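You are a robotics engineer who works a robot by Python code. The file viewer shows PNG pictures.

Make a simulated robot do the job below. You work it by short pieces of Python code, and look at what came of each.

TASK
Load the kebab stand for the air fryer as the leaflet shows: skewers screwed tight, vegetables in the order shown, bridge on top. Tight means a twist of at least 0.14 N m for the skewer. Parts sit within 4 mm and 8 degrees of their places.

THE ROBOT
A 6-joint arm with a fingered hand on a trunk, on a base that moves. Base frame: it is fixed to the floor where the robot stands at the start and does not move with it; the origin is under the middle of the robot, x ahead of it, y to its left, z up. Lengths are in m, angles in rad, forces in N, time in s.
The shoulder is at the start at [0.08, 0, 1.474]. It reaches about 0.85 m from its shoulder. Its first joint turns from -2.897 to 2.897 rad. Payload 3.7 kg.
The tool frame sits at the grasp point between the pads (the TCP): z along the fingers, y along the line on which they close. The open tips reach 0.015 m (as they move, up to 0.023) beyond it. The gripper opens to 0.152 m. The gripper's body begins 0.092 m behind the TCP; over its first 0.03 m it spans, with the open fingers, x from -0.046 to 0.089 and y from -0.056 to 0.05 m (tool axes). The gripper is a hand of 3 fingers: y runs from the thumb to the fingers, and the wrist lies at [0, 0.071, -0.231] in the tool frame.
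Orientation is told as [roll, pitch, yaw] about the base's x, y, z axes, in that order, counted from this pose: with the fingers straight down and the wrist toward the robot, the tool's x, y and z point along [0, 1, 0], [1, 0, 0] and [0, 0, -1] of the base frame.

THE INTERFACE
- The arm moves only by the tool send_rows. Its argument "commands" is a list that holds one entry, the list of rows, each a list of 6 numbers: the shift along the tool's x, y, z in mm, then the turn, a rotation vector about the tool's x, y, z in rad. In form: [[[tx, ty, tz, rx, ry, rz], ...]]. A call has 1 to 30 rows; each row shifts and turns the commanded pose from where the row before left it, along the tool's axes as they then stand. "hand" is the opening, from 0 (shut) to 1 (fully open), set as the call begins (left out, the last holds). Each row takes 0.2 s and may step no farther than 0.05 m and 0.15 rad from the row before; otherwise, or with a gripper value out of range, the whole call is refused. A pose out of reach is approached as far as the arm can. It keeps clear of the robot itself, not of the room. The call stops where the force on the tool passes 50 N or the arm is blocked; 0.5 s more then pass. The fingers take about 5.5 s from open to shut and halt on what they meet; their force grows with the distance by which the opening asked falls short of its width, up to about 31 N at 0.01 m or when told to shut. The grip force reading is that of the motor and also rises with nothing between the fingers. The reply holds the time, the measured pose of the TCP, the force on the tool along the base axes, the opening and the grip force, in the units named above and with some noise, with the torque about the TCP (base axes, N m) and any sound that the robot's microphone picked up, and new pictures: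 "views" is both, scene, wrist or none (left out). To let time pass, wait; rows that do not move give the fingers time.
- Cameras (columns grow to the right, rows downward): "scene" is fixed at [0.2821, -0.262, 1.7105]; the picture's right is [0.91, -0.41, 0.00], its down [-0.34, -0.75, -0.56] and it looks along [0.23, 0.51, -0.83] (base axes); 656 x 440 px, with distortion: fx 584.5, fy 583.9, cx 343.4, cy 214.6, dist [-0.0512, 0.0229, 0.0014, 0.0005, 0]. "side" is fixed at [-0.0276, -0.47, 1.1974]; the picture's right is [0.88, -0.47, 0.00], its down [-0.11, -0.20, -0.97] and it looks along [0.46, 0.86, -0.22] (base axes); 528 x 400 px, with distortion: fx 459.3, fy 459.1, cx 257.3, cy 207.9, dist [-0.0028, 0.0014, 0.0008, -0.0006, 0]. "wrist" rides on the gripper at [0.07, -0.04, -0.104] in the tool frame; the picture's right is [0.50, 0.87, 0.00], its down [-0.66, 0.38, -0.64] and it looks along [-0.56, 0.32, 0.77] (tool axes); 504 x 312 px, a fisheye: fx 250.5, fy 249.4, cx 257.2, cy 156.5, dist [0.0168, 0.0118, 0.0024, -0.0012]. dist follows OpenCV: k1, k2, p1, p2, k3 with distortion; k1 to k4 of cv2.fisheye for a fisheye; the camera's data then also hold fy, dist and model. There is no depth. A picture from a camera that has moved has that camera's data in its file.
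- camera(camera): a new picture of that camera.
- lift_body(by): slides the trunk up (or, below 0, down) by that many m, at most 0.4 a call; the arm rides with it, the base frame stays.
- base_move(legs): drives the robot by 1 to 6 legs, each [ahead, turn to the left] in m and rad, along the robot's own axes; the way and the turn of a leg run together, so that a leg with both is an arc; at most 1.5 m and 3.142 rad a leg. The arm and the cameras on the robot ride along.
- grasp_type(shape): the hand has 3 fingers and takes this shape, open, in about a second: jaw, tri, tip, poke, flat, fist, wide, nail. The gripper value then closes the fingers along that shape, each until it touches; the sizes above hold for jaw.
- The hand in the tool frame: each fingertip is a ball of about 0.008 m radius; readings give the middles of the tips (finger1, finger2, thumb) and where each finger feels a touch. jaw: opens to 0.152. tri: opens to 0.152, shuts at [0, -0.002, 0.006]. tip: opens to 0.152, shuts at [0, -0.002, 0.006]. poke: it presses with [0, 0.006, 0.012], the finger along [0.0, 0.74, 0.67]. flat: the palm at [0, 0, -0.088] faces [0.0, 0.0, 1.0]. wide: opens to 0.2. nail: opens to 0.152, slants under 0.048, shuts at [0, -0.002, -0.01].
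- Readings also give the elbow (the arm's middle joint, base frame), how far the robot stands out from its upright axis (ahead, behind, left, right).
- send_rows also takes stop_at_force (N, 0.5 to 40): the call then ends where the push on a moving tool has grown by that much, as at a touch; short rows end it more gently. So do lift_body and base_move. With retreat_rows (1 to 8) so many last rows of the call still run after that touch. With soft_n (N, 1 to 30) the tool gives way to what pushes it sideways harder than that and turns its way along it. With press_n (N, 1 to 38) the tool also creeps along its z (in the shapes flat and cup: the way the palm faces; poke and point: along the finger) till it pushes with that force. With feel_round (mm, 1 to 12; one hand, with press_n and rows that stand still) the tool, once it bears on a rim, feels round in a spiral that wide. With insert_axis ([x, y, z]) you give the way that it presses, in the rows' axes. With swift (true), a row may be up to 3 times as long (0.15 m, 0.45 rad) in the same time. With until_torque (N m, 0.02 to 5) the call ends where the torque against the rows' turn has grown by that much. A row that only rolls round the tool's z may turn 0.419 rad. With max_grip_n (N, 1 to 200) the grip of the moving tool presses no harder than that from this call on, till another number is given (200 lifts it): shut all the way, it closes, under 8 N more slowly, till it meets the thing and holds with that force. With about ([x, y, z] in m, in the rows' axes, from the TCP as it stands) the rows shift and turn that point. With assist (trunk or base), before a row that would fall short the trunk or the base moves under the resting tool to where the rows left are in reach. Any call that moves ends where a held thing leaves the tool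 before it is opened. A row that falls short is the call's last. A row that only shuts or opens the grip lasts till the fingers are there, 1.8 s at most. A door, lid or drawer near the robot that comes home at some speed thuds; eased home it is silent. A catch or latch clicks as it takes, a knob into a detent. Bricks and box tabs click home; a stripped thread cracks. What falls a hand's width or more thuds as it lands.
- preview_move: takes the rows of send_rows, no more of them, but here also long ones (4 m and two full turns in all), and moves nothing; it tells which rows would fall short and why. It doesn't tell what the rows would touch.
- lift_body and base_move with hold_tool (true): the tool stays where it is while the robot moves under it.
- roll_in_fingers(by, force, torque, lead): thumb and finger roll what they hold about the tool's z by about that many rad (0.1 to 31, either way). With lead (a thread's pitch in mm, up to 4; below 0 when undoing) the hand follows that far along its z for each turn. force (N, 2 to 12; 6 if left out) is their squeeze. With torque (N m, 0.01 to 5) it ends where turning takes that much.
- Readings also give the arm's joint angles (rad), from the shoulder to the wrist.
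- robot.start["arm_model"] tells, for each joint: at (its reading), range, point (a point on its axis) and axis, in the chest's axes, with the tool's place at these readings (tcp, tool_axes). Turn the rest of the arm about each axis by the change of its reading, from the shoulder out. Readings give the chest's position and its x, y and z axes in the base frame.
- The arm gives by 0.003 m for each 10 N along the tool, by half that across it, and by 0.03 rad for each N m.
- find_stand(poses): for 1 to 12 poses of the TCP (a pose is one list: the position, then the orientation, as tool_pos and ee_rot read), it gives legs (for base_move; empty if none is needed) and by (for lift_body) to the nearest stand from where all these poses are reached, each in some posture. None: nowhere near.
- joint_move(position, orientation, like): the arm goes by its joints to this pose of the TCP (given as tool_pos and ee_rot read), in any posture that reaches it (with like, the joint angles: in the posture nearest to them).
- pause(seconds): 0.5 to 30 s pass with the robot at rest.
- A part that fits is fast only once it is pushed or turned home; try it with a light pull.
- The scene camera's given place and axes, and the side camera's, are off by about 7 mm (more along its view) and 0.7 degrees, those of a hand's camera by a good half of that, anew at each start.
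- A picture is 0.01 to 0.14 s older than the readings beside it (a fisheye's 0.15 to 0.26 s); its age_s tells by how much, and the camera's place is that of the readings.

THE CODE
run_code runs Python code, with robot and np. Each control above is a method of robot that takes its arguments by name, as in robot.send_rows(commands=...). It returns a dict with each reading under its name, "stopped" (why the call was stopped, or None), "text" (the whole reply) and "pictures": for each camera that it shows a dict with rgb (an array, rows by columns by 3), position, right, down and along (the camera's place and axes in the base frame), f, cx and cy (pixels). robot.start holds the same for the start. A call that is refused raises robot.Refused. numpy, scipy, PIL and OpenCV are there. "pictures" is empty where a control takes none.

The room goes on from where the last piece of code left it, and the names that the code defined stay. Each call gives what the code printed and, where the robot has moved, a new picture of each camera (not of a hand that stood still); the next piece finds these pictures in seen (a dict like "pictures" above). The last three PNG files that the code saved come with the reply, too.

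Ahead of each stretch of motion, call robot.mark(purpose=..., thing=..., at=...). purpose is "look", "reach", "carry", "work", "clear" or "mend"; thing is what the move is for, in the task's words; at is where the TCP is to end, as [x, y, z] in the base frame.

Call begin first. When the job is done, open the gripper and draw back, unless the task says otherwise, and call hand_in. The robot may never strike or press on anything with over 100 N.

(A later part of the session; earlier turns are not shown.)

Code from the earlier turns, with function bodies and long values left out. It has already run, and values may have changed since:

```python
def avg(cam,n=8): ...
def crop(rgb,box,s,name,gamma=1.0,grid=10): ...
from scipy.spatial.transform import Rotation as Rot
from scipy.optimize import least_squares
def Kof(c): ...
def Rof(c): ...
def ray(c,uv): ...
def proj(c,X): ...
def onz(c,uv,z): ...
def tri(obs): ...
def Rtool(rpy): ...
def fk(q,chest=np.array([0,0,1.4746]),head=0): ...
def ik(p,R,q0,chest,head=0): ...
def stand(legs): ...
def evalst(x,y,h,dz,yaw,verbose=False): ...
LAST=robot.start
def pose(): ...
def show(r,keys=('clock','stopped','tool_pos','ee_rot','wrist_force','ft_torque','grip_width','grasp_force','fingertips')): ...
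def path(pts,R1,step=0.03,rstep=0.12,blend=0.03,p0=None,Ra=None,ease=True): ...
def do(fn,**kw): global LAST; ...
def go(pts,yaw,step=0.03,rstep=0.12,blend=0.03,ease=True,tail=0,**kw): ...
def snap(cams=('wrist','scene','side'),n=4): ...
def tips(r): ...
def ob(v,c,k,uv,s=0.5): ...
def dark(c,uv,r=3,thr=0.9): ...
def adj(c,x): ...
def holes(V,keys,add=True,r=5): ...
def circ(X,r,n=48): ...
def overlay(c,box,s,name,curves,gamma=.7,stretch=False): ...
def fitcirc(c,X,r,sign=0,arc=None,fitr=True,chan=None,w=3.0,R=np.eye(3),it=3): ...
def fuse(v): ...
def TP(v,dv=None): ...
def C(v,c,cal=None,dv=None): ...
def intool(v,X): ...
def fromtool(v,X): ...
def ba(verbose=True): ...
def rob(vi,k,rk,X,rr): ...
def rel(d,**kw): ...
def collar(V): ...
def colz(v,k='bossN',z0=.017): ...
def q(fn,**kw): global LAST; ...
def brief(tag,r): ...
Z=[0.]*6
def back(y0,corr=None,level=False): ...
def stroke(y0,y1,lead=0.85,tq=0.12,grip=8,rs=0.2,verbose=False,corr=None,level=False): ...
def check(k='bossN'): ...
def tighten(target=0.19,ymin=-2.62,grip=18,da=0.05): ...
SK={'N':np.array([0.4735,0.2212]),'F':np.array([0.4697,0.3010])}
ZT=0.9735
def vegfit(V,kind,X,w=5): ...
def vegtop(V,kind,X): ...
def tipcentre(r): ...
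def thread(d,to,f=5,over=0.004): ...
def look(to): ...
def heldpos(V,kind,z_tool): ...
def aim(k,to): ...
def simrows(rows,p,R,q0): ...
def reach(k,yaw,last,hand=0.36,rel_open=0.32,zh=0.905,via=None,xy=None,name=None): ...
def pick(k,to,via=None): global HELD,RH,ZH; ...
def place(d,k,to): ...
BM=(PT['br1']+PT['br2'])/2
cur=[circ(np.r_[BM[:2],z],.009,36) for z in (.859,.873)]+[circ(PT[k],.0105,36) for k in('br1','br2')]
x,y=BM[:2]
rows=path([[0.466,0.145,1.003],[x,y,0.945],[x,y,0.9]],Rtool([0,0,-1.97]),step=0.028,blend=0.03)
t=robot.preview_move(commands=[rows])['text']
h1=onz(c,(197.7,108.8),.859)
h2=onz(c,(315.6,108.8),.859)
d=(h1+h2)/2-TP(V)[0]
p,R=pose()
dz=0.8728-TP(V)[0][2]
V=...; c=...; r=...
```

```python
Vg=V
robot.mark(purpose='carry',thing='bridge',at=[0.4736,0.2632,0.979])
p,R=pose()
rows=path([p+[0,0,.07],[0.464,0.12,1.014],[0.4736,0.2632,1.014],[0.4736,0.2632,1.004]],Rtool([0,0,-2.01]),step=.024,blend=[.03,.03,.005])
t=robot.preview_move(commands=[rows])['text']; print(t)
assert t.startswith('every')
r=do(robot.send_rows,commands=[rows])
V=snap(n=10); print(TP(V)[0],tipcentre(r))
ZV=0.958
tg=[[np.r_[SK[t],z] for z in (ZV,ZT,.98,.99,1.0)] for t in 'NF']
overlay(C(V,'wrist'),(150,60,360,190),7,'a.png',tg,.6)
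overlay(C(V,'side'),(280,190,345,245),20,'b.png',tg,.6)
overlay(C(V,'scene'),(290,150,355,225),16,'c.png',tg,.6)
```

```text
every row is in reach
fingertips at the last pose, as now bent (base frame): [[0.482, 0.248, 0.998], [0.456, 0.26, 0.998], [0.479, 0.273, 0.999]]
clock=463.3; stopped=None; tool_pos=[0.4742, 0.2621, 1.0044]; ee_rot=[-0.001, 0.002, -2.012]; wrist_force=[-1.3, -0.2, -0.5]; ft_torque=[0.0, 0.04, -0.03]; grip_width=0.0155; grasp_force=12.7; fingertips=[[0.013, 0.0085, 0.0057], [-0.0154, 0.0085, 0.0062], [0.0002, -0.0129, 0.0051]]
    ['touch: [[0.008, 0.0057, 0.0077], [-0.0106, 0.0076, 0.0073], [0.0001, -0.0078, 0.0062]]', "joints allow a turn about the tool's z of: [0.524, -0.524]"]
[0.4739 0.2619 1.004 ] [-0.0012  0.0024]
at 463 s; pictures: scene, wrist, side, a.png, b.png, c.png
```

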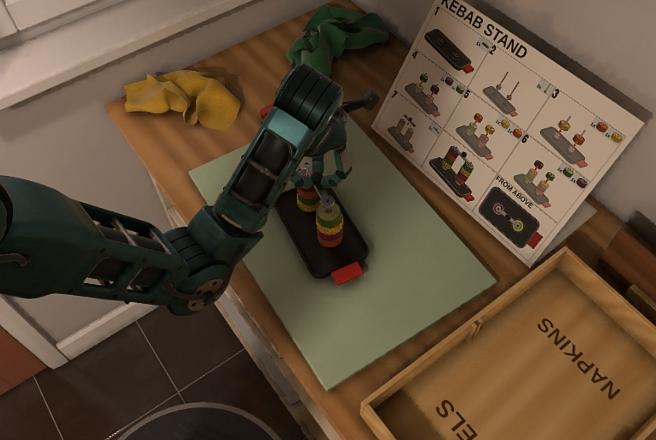

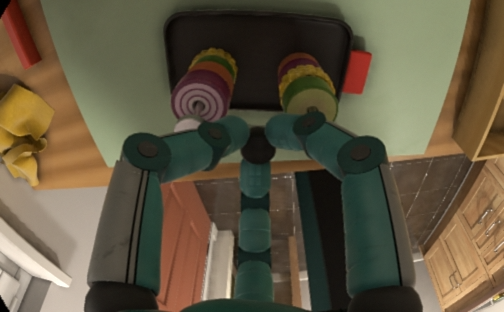

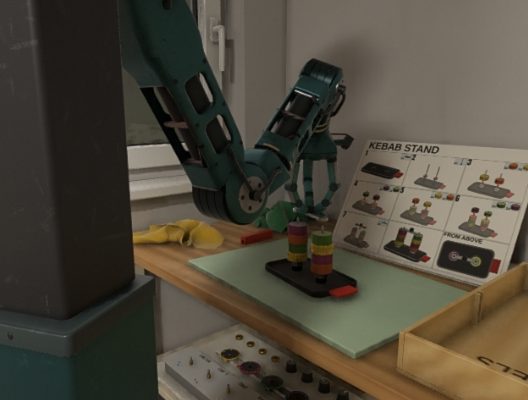

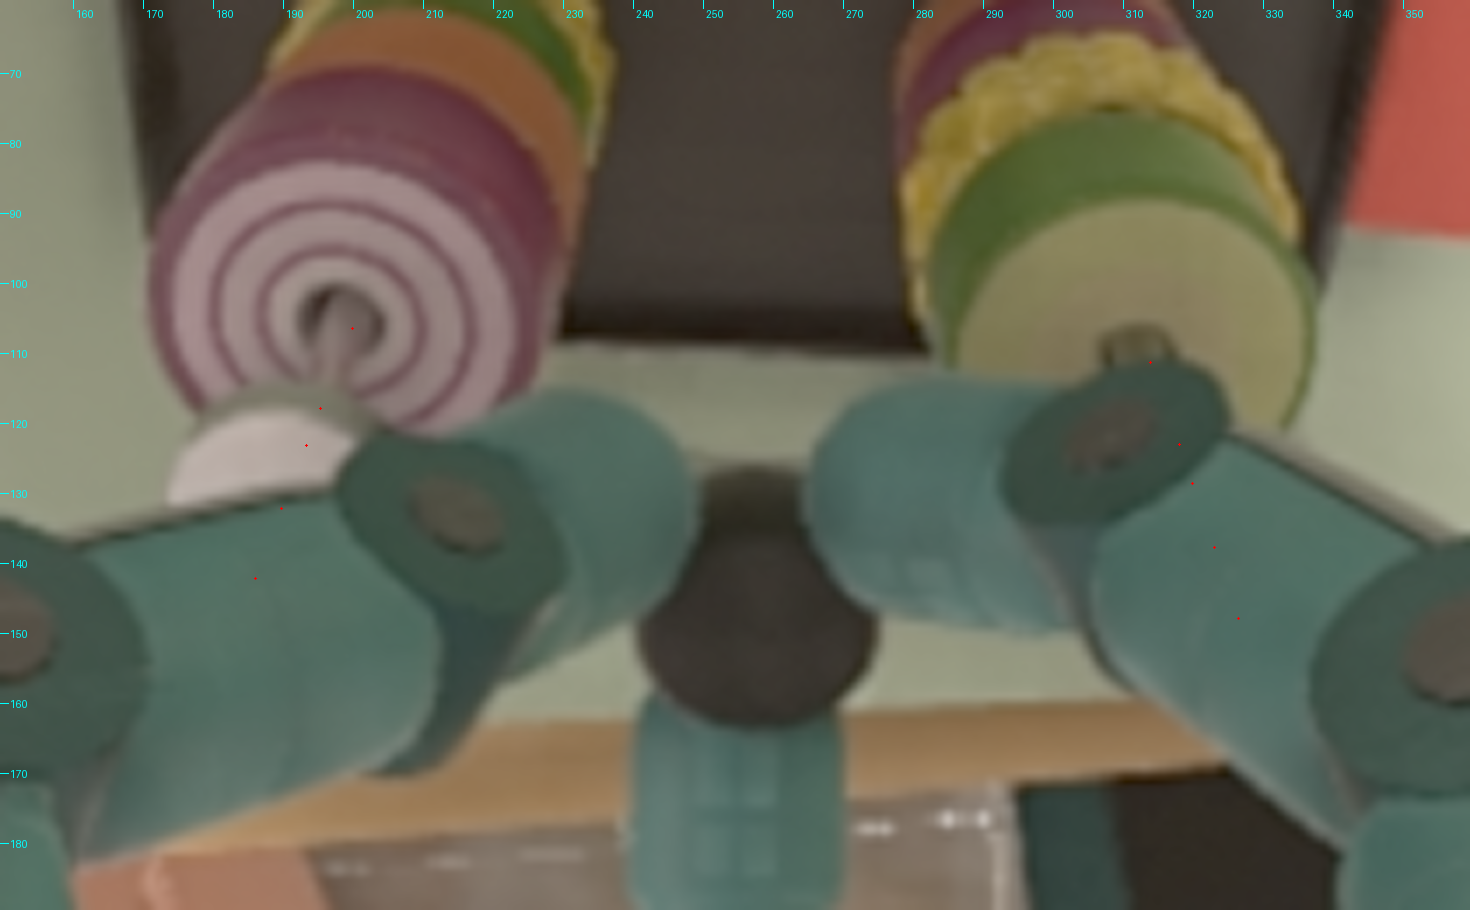

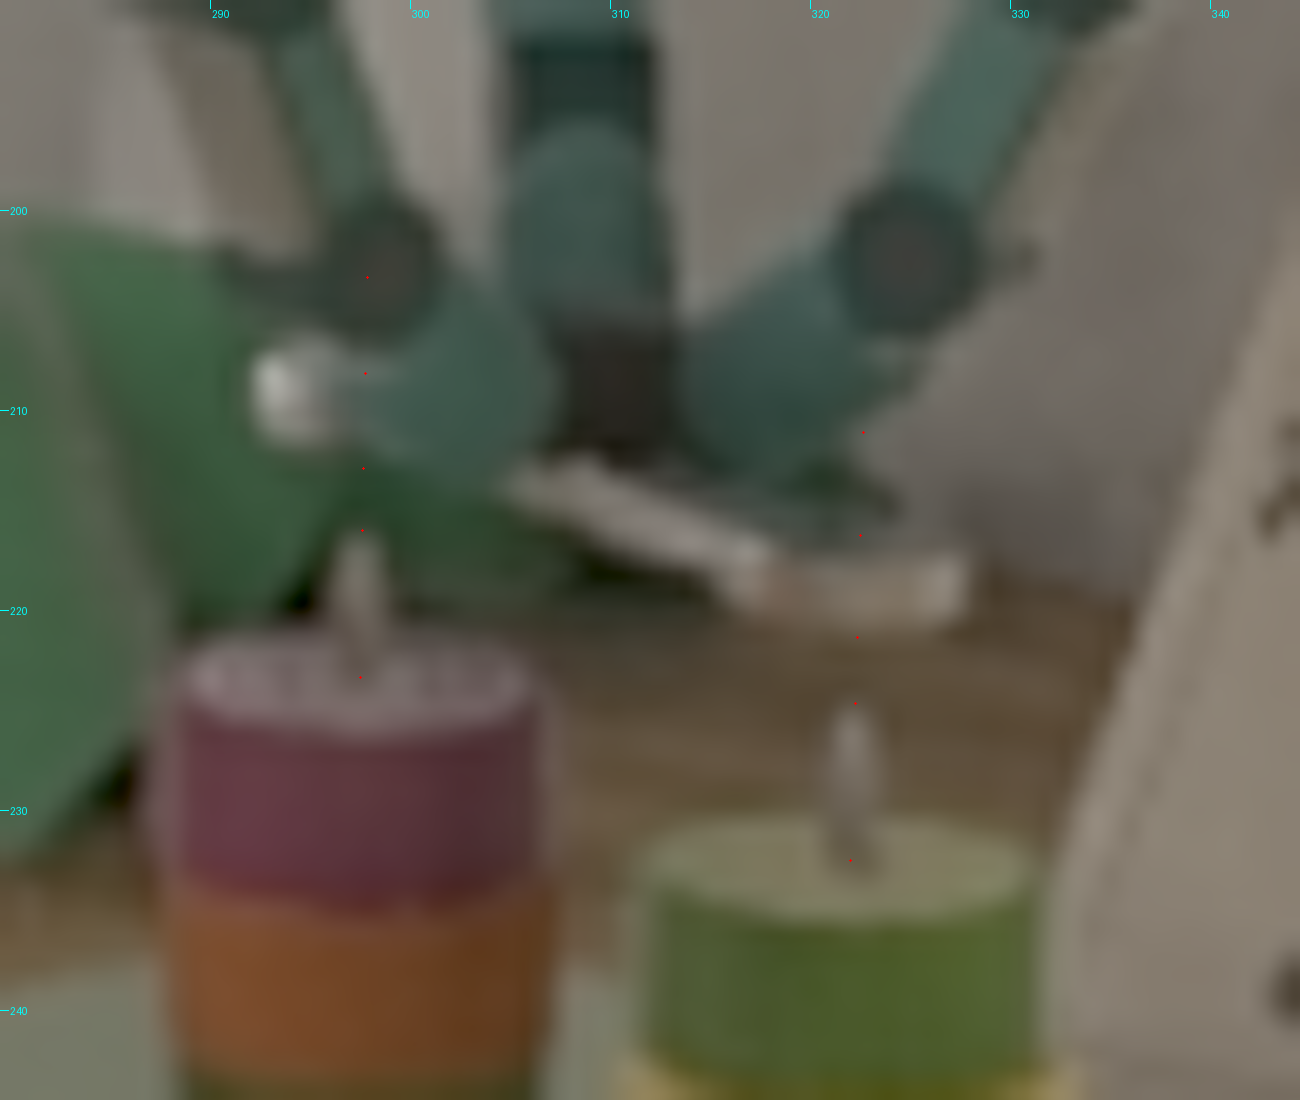

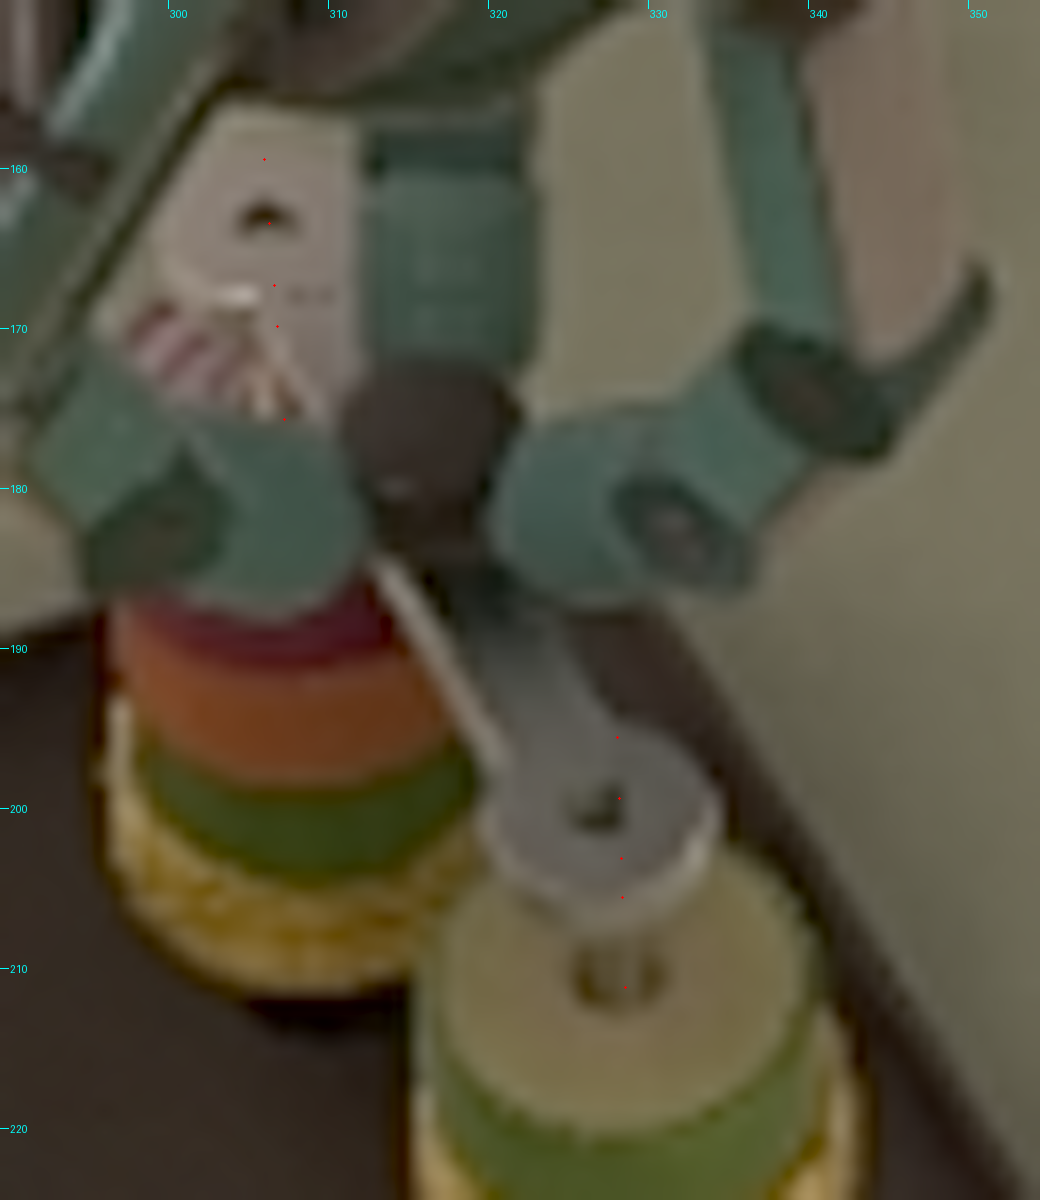

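```python
def wristfix(V):
    V['dv']=np.zeros(6); c=C(V,'wrist')
    a,ra,ea=fitcirc(c,np.r_[SK['F'],ZV],.0176,-1,chan=[1,1,1],w=2.5,arc=[(270,90)]); b,rb,eb=fitcirc(c,np.r_[SK['N'],ZV],.0181,-1,chan=[1,0,1],w=3,arc=[(290,100)])
    da=a[:2]-SK['F']; db=b[:2]-SK['N']; print('tops seen at',da*1000,db*1000,ra,rb,ea,eb)
    V['dv'][:2]=-(da+db)/2
def bfit(V,obs):
    cs={k:C(V,k) for k in('wrist','scene','side')}
    L={'F':[0,.04,0],'N':[0,-.04,0],'K':[0,0,.0133]}
    def P(x,k): return x[:3]+Rot.from_euler('xyz',x[3:]).apply(L[k])
    def f(x): return np.r_[np.concatenate([(proj(cs[c],P(x,k))-uv)/s for c,k,uv,s in obs]),x[3]/.03,x[4]/.03]
    s=least_squares(f,np.r_[.472,.261,TP(V)[0][2]-.014,0,0,.04],x_scale=[1e-3]*3+[.01]*3); x=s.x
    print('pose',x,'sd',np.sqrt(np.diag(np.linalg.inv(s.jac.T@s.jac))),'res',s.fun.round(1))
    for k in 'FN': print(k,'needs',(SK[k]-P(x,k)[:2])*1000,'z',P(x,k)[2])
    a=np.arctan2(*(SK['F']-SK['N'])[::-1])-np.pi/2; print('shift',((SK['F']+SK['N'])/2-x[:2])*1000,'turn',a-x[5]); return x,P,a-x[5]
wristfix(V); c=C(V,'wrist')
Xf,rf,e=fitcirc(c,onz(c,(190,133),.99),.0104,-1,w=2.5,arc=[(330,85)],fitr=False); print(proj(c,Xf),e)
cs=C(V,'scene'); 
Xn,rn,e=fitcirc(cs,np.r_[SK['N'],ZV],.0181,-1,chan=[1,0,1],w=2,arc=[(160,350)],fitr=False); print('scene sees courgette',(Xn[:2]-SK['N'])*1000)
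obs=[('scene','F',(306.1,163.6),.4),('scene','N',(326.9,200.0),.3),('scene','K',(316.2,176.0),.5),('side','N',(322.0,216.4),.4),('side','F',(297.2,207.8),.5),('wrist','K',(257.3,151.2),.8),('wrist','F',proj(c,Xf),.8)]
x,Pb,turn=bfit(V,obs)
cv=[circ(Pb(x,'F'),.0105,24),circ(Pb(x,'N'),.0105,24),circ(Pb(x,'K'),.009,24)]
overlay(C(V,'wrist'),(150,60,360,190),7,'a.png',tg+cv,.6)
overlay(C(V,'side'),(280,195,345,240),20,'b.png',tg+cv,.6)
overlay(C(V,'scene'),(290,150,355,225),14,'c.png',tg+cv,.6)
```

```text
tops seen at [0.6122 1.1961] [-0.0301  1.762 ] 0.01744242900387703 0.017889710763699634 0.09589988330358021 0.09907792086719425
[190.4387 133.2745] 0.21469142225771384
scene sees courgette [-0.3347  1.4698]
pose [0.4703 0.2596 0.991  0.0012 0.0087 0.0242] sd [0.0003 0.0003 0.0004 0.0093 0.0249 0.0078] res [ 0.4  0.7  0.6  0.8  0.   0.8 -0.2 -0.9  1.4  0.1 -1.   0.1 -1.   0.7  0.   0.3]
F needs [0.7369 1.6473] z 0.9910848821663112
N needs [2.4988 1.4237] z 0.9909873894717085
shift [1.6179 1.5355] turn 0.021862740957971822
at 463 s; pictures: a.png, b.png, c.png
```

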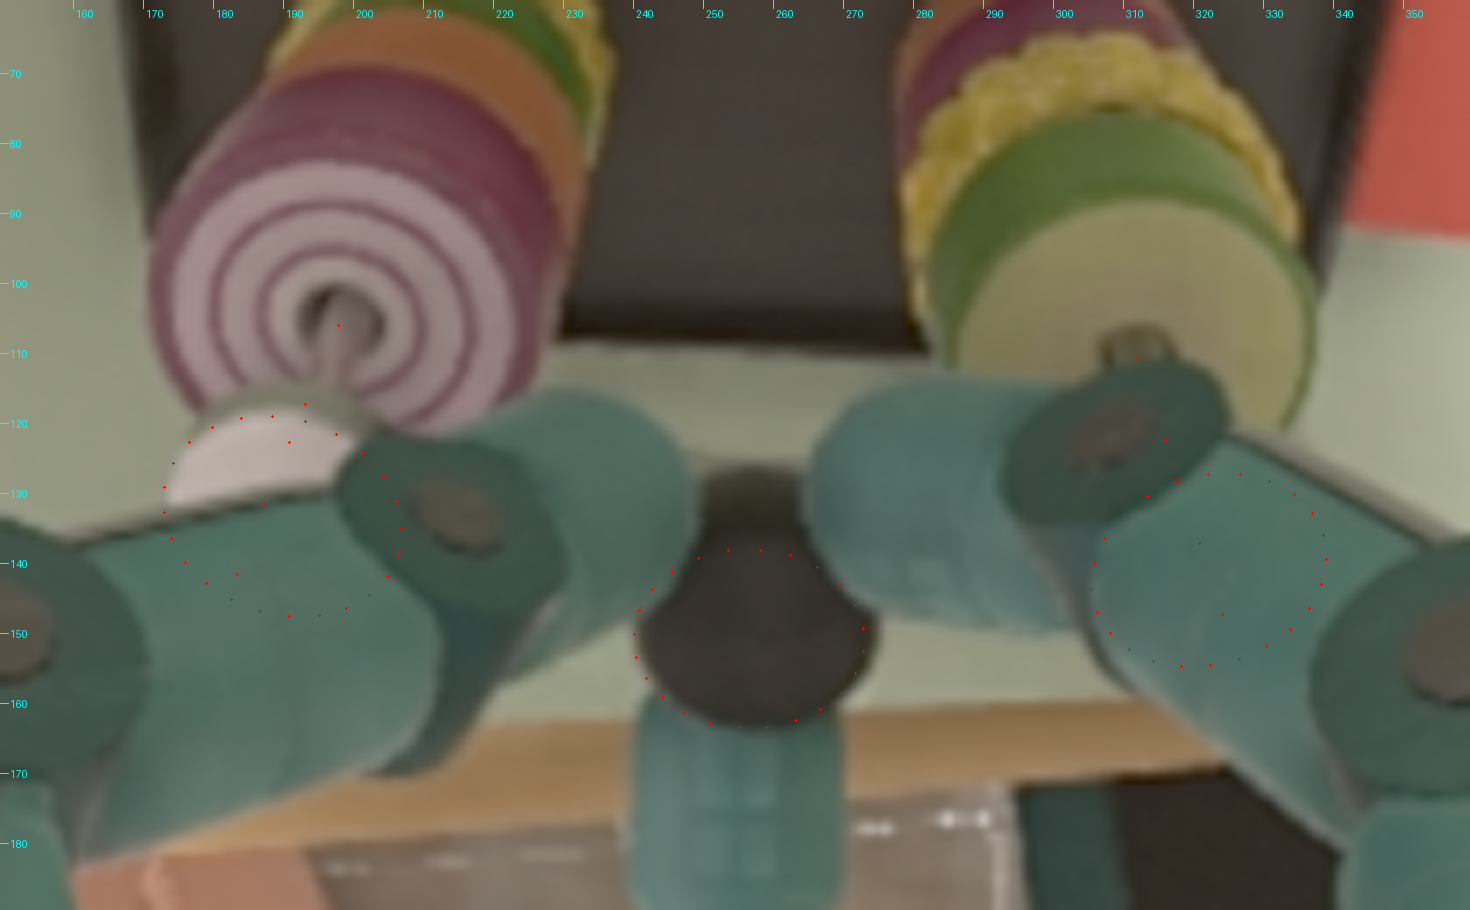

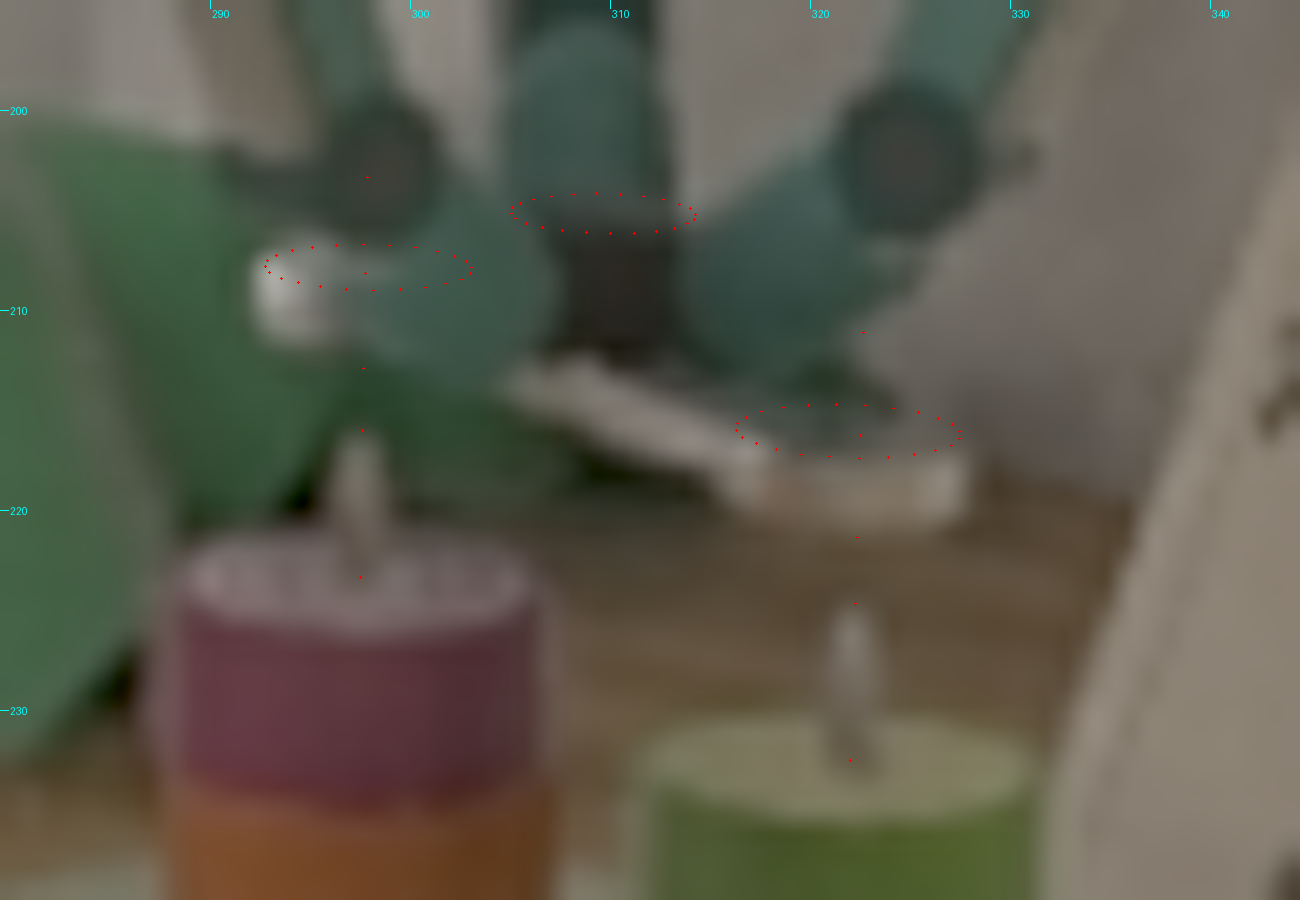

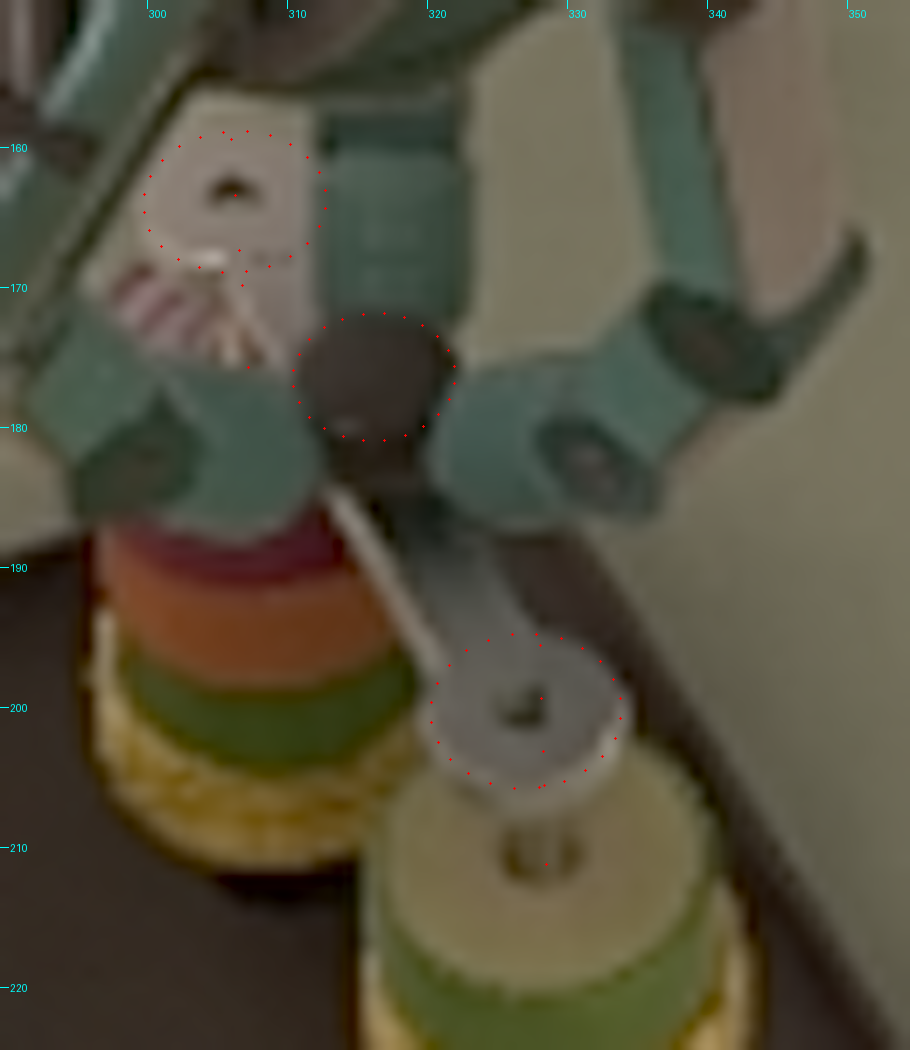

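```python
p,R=pose(); R1=Rot.from_euler('z',0.022).as_matrix()@R
rows=path([p+[.0015,.0018,-.006]],R1,step=.0025,ease=False)+[[0,0,1.7,0,0,0]]*14
r=do(robot.send_rows,commands=[rows],stop_at_force=5)
V=snap(n=10); print(TP(V)[0],tipcentre(r))
overlay(C(V,'wrist'),(150,70,360,200),7,'a.png',[],.6)
overlay(C(V,'side'),(280,200,345,245),20,'b.png',[[np.r_[SK[t],z] for z in (ZV,ZV+.007,ZT)] for t in 'NF'],.6)
overlay(C(V,'scene'),(290,155,355,230),14,'c.png',[],.6)
```

```text
clock=467.6; stopped=stopped in row 17: the force on the tool changed by as much as was asked; the commanded pose now lies on the row's line, as far along as the tool got; tool_pos=[0.4739, 0.2637, 0.9774]; ee_rot=[0.0, 0.001, -1.993]; wrist_force=[0.0, -0.2, 0.5]; ft_torque=[0.02, -0.03, -0.01]; grip_width=0.0155; grasp_force=12.3; fingertips=[[0.0133, 0.0079, 0.0049], [-0.0154, 0.0085, 0.0062], [0.0002, -0.0129, 0.0051]]
    ['touch: [[0.0082, 0.0067, 0.0072], [-0.0105, 0.0067, 0.0055], [-0.0006, -0.009, 0.0084]]', "joints allow a turn about the tool's z of: [0.524, -0.524]", "stopped in row 17: the force on the tool changed by as much as was asked; the commanded pose now lies on the row's line, as far along as the tool got"]
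[0.474  0.2627 0.9775] [-0.0012  0.0024]
at 468 s; pictures: scene, wrist, side, a.png, b.png, c.png
```

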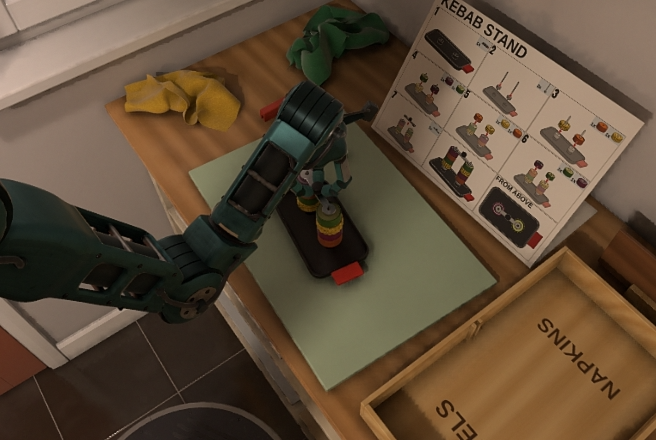

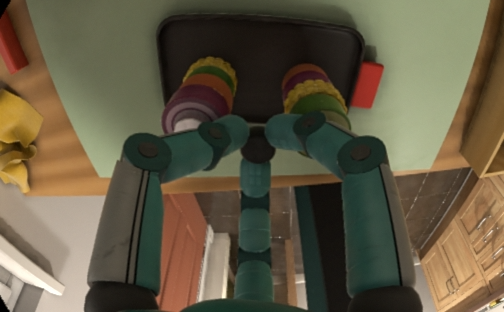

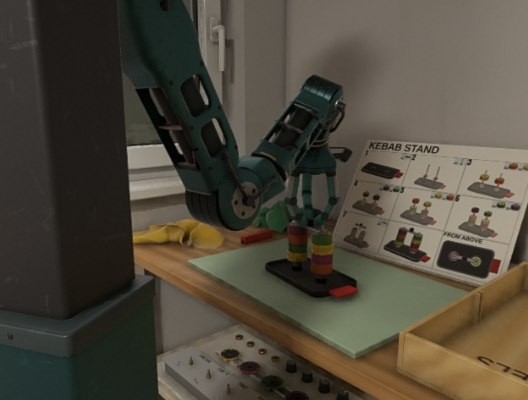

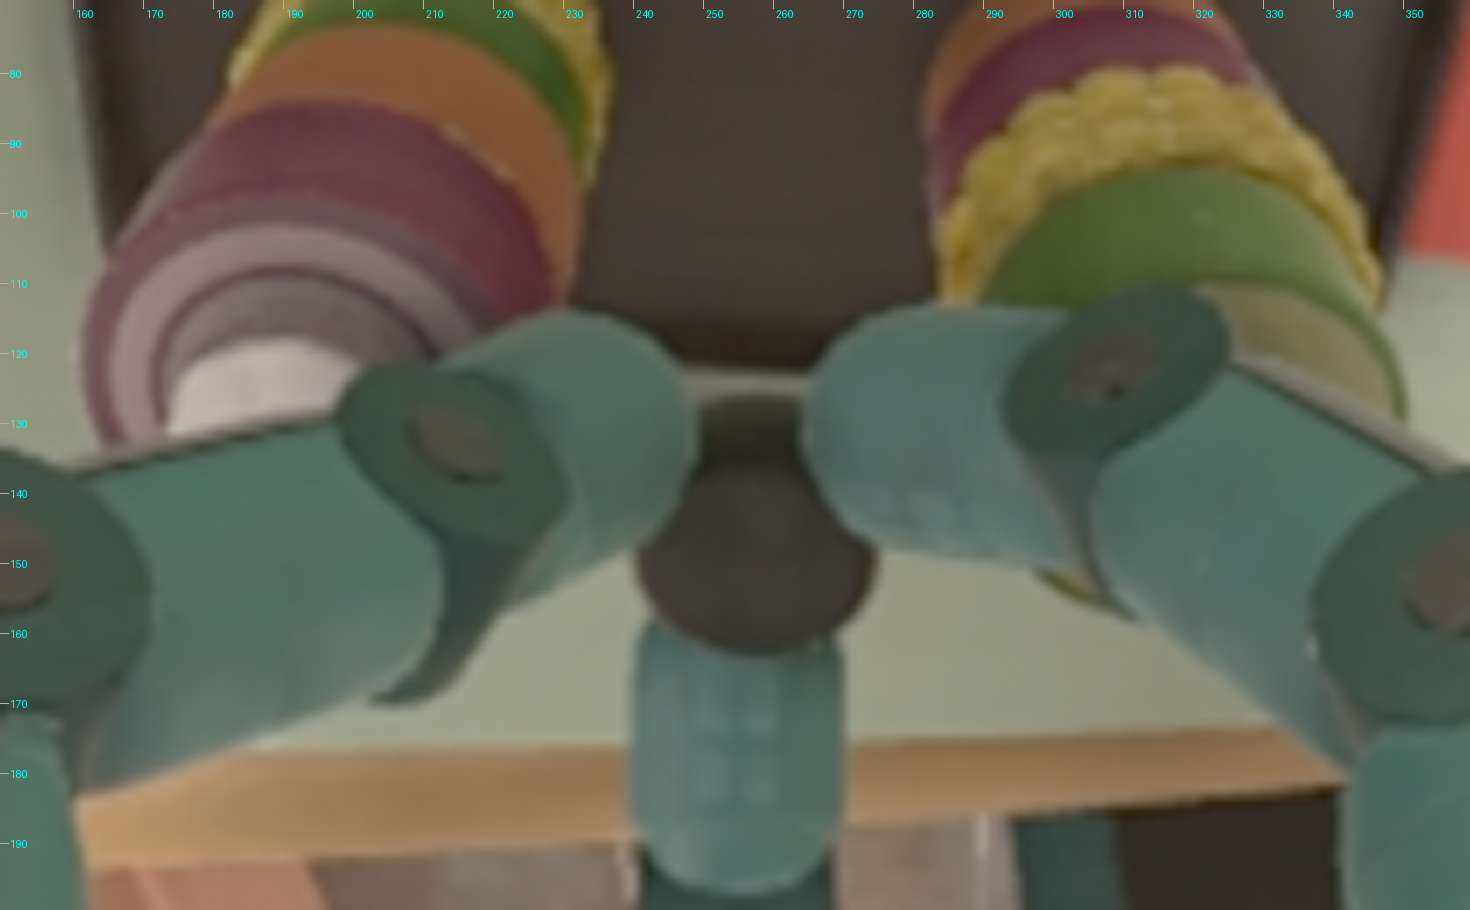

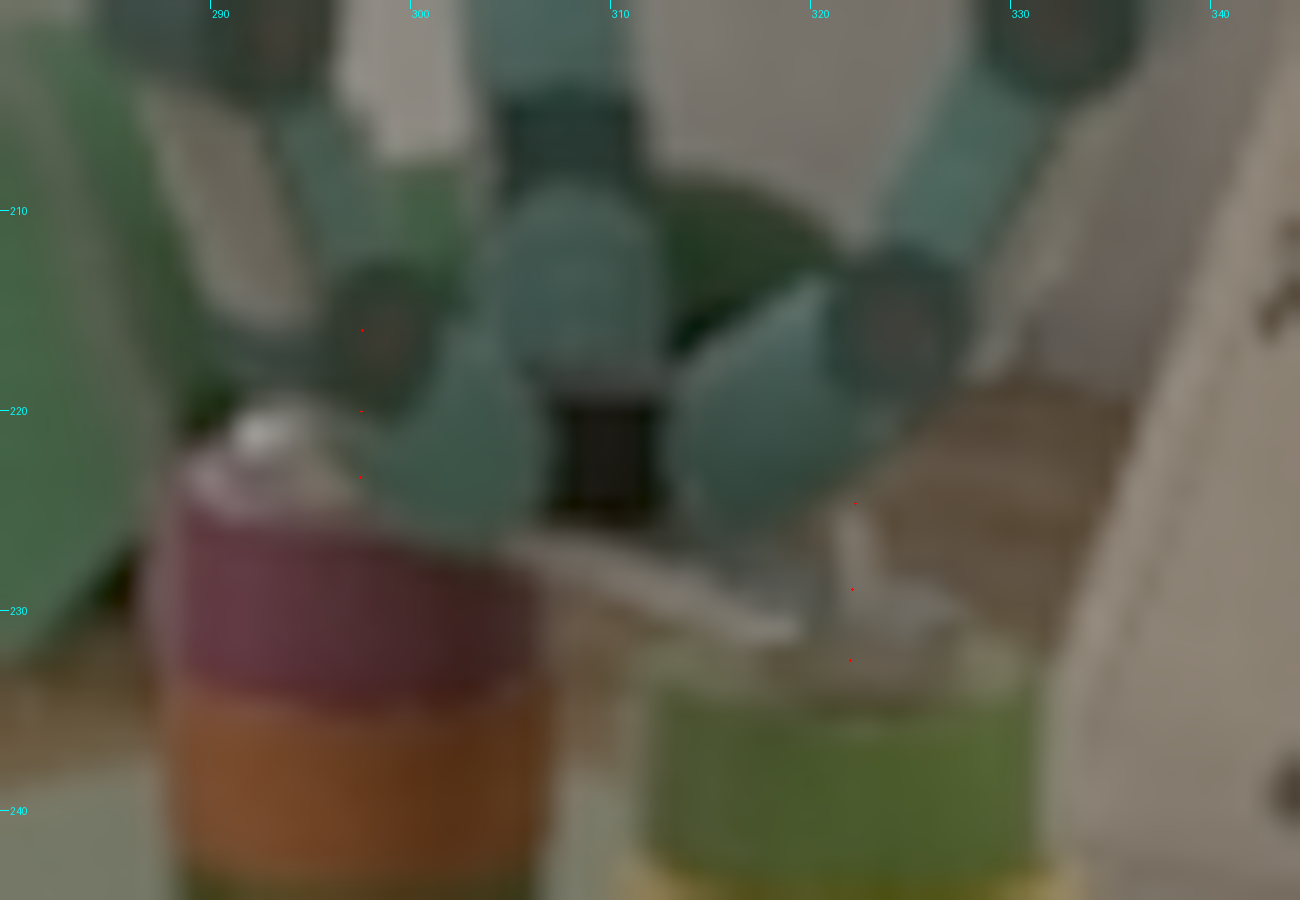

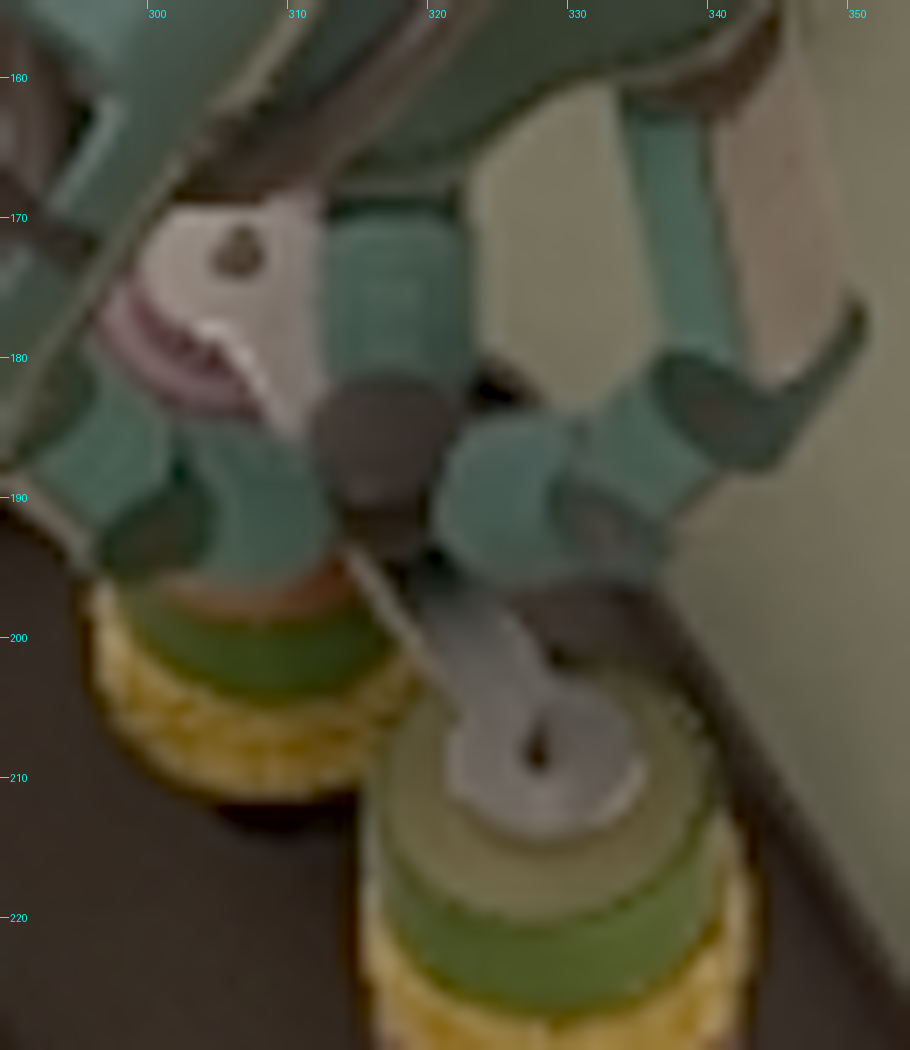

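```python
p,R=pose(); end=[0.45,0.36,1.07]
robot.mark(purpose='clear',thing='bridge',at=end)
r=q(robot.send_rows,commands=[[Z]],hand=0.16); brief('open',r)
rows=path([p+[0,0,.07],end],R,step=.02,blend=.03)
t=robot.preview_move(commands=[rows])['text']; print(t)
if t.startswith('every'):
    r=do(robot.send_rows,commands=[rows],hand=0.4)
V=snap(n=10)
overlay(C(V,'wrist'),(230,0,504,170),5,'a.png',[],.7)
overlay(C(V,'side'),(262,205,362,300),13,'b.png',[],.6)
overlay(C(V,'scene'),(268,155,378,290),9,'c.png',[],.6)
```

```text
open 468.9 [0.4738, 0.2638, 0.9769] [-0.002, 0.001, -1.993] F [0.0, -0.5, -0.1] T [0.03, -0.01, 0.01] w 0.0241 0.1  ['mean force: [0.39, -0.06, 0.82]']
every row is in reach
fingertips at the last pose, as now bent (base frame): [[0.462, 0.343, 1.064], [0.43, 0.358, 1.064], [0.459, 0.378, 1.064]]
clock=471.3; stopped=None; tool_pos=[0.4496, 0.3585, 1.0722]; ee_rot=[0.0, -0.001, -1.993]; wrist_force=[-0.3, 0.4, -0.2]; ft_torque=[0.01, -0.01, -0.02]; grip_width=0.0615; grasp_force=0.1; fingertips=[[0.0336, 0.0187, 0.0065], [-0.0335, 0.019, 0.0062], [0.0005, -0.039, 0.0062]]
    ["joints allow a turn about the tool's z of: [0.175, -0.349]"]
at 471 s; pictures: scene, wrist, side, a.png, b.png, c.png
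```

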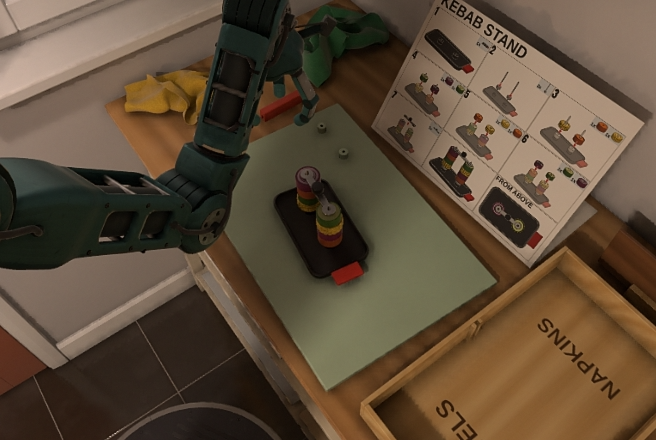

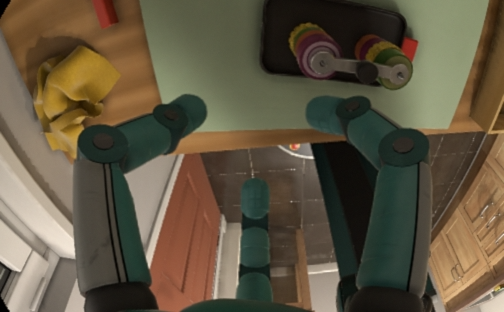

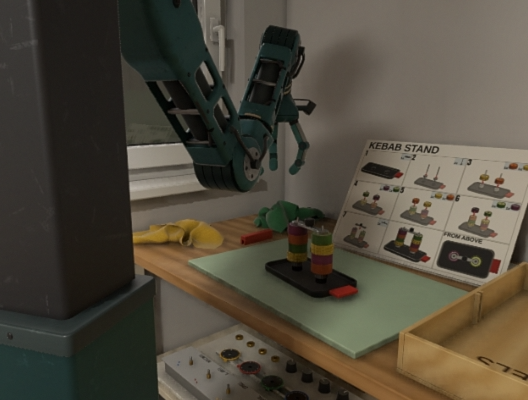

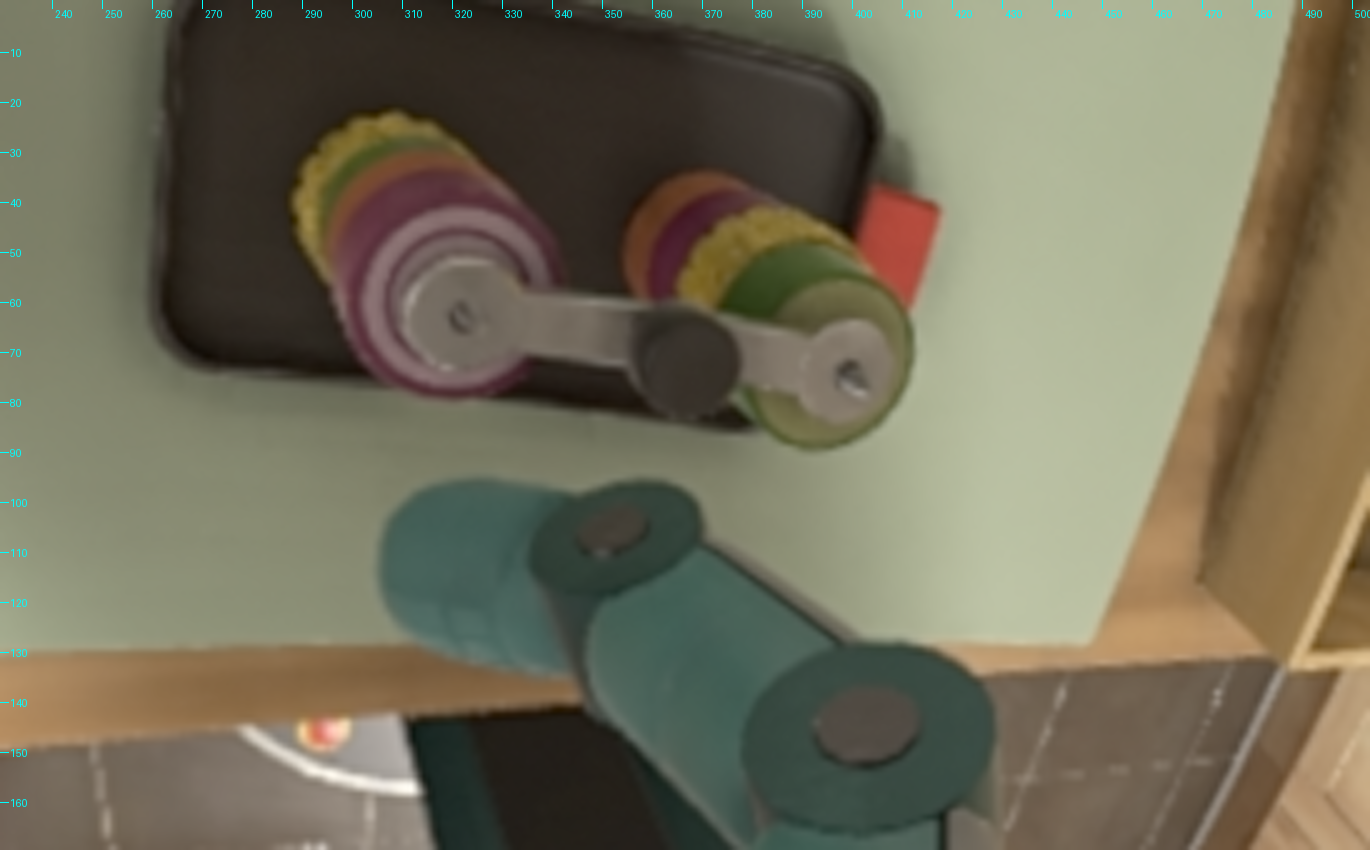

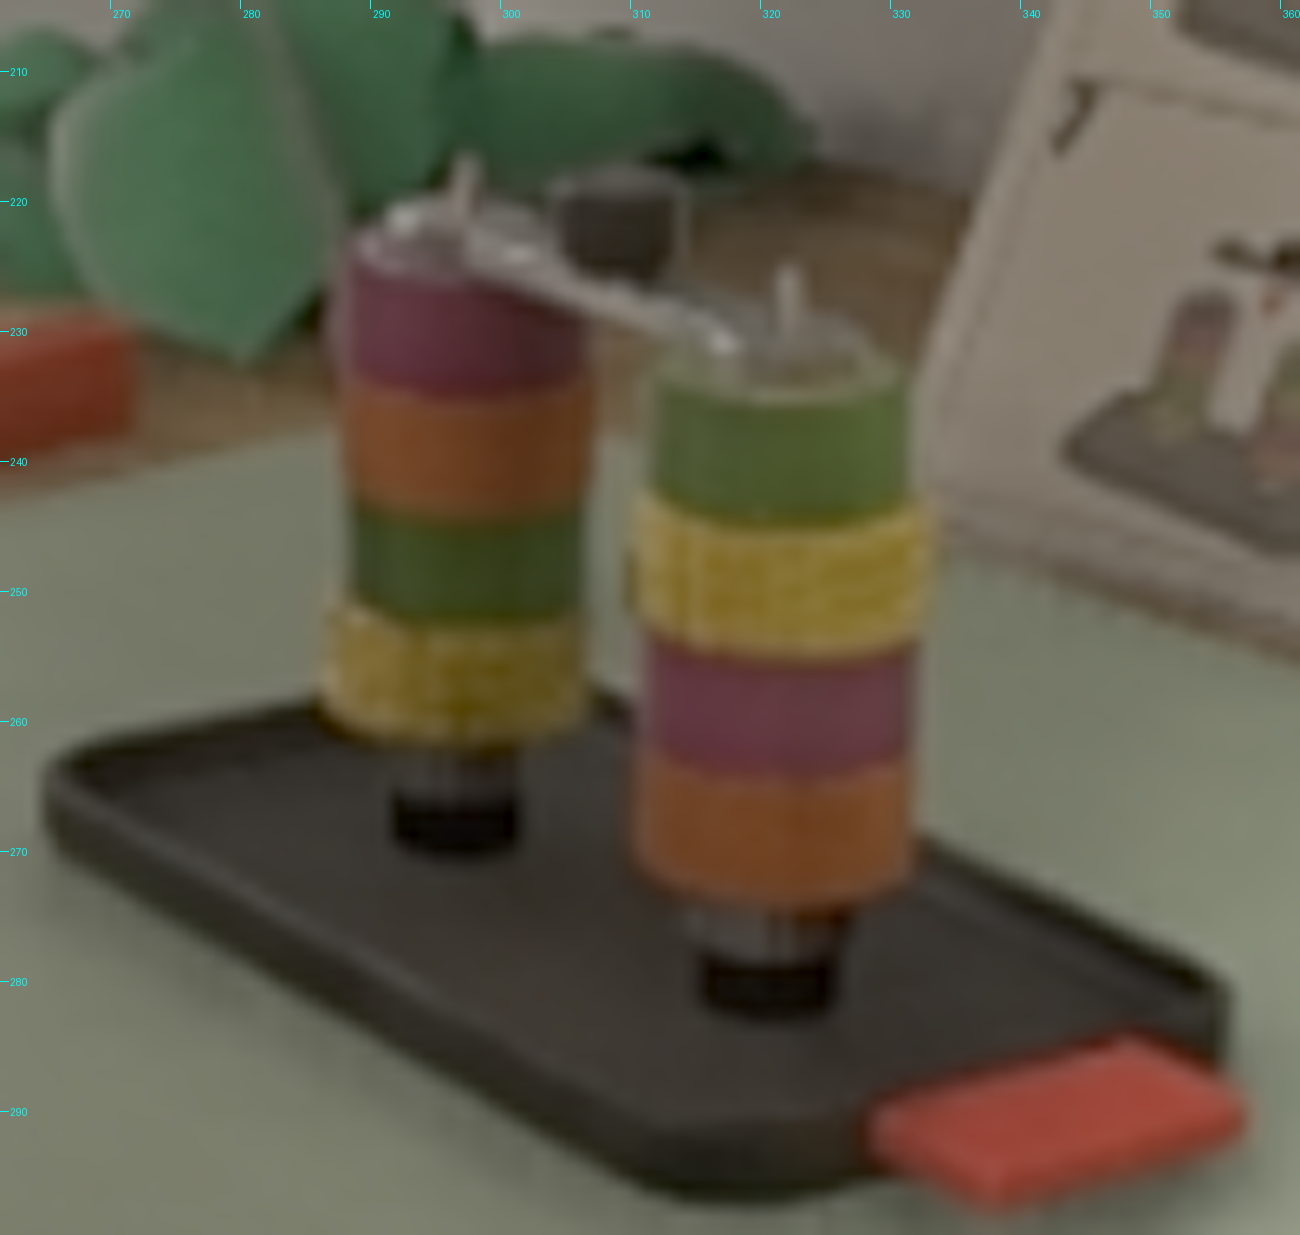

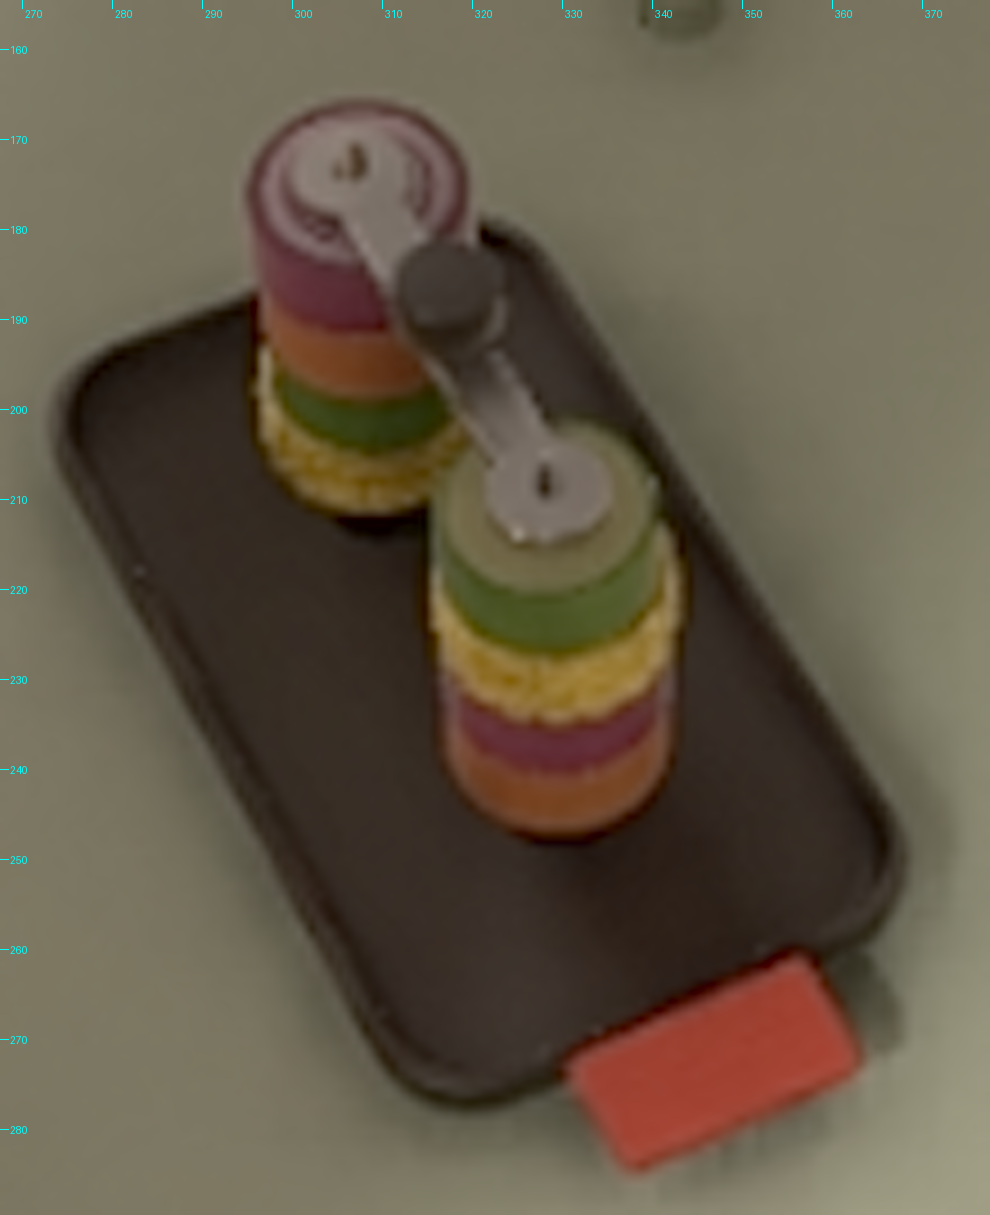

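Request:
hand_in()

```text
Handed in.
```

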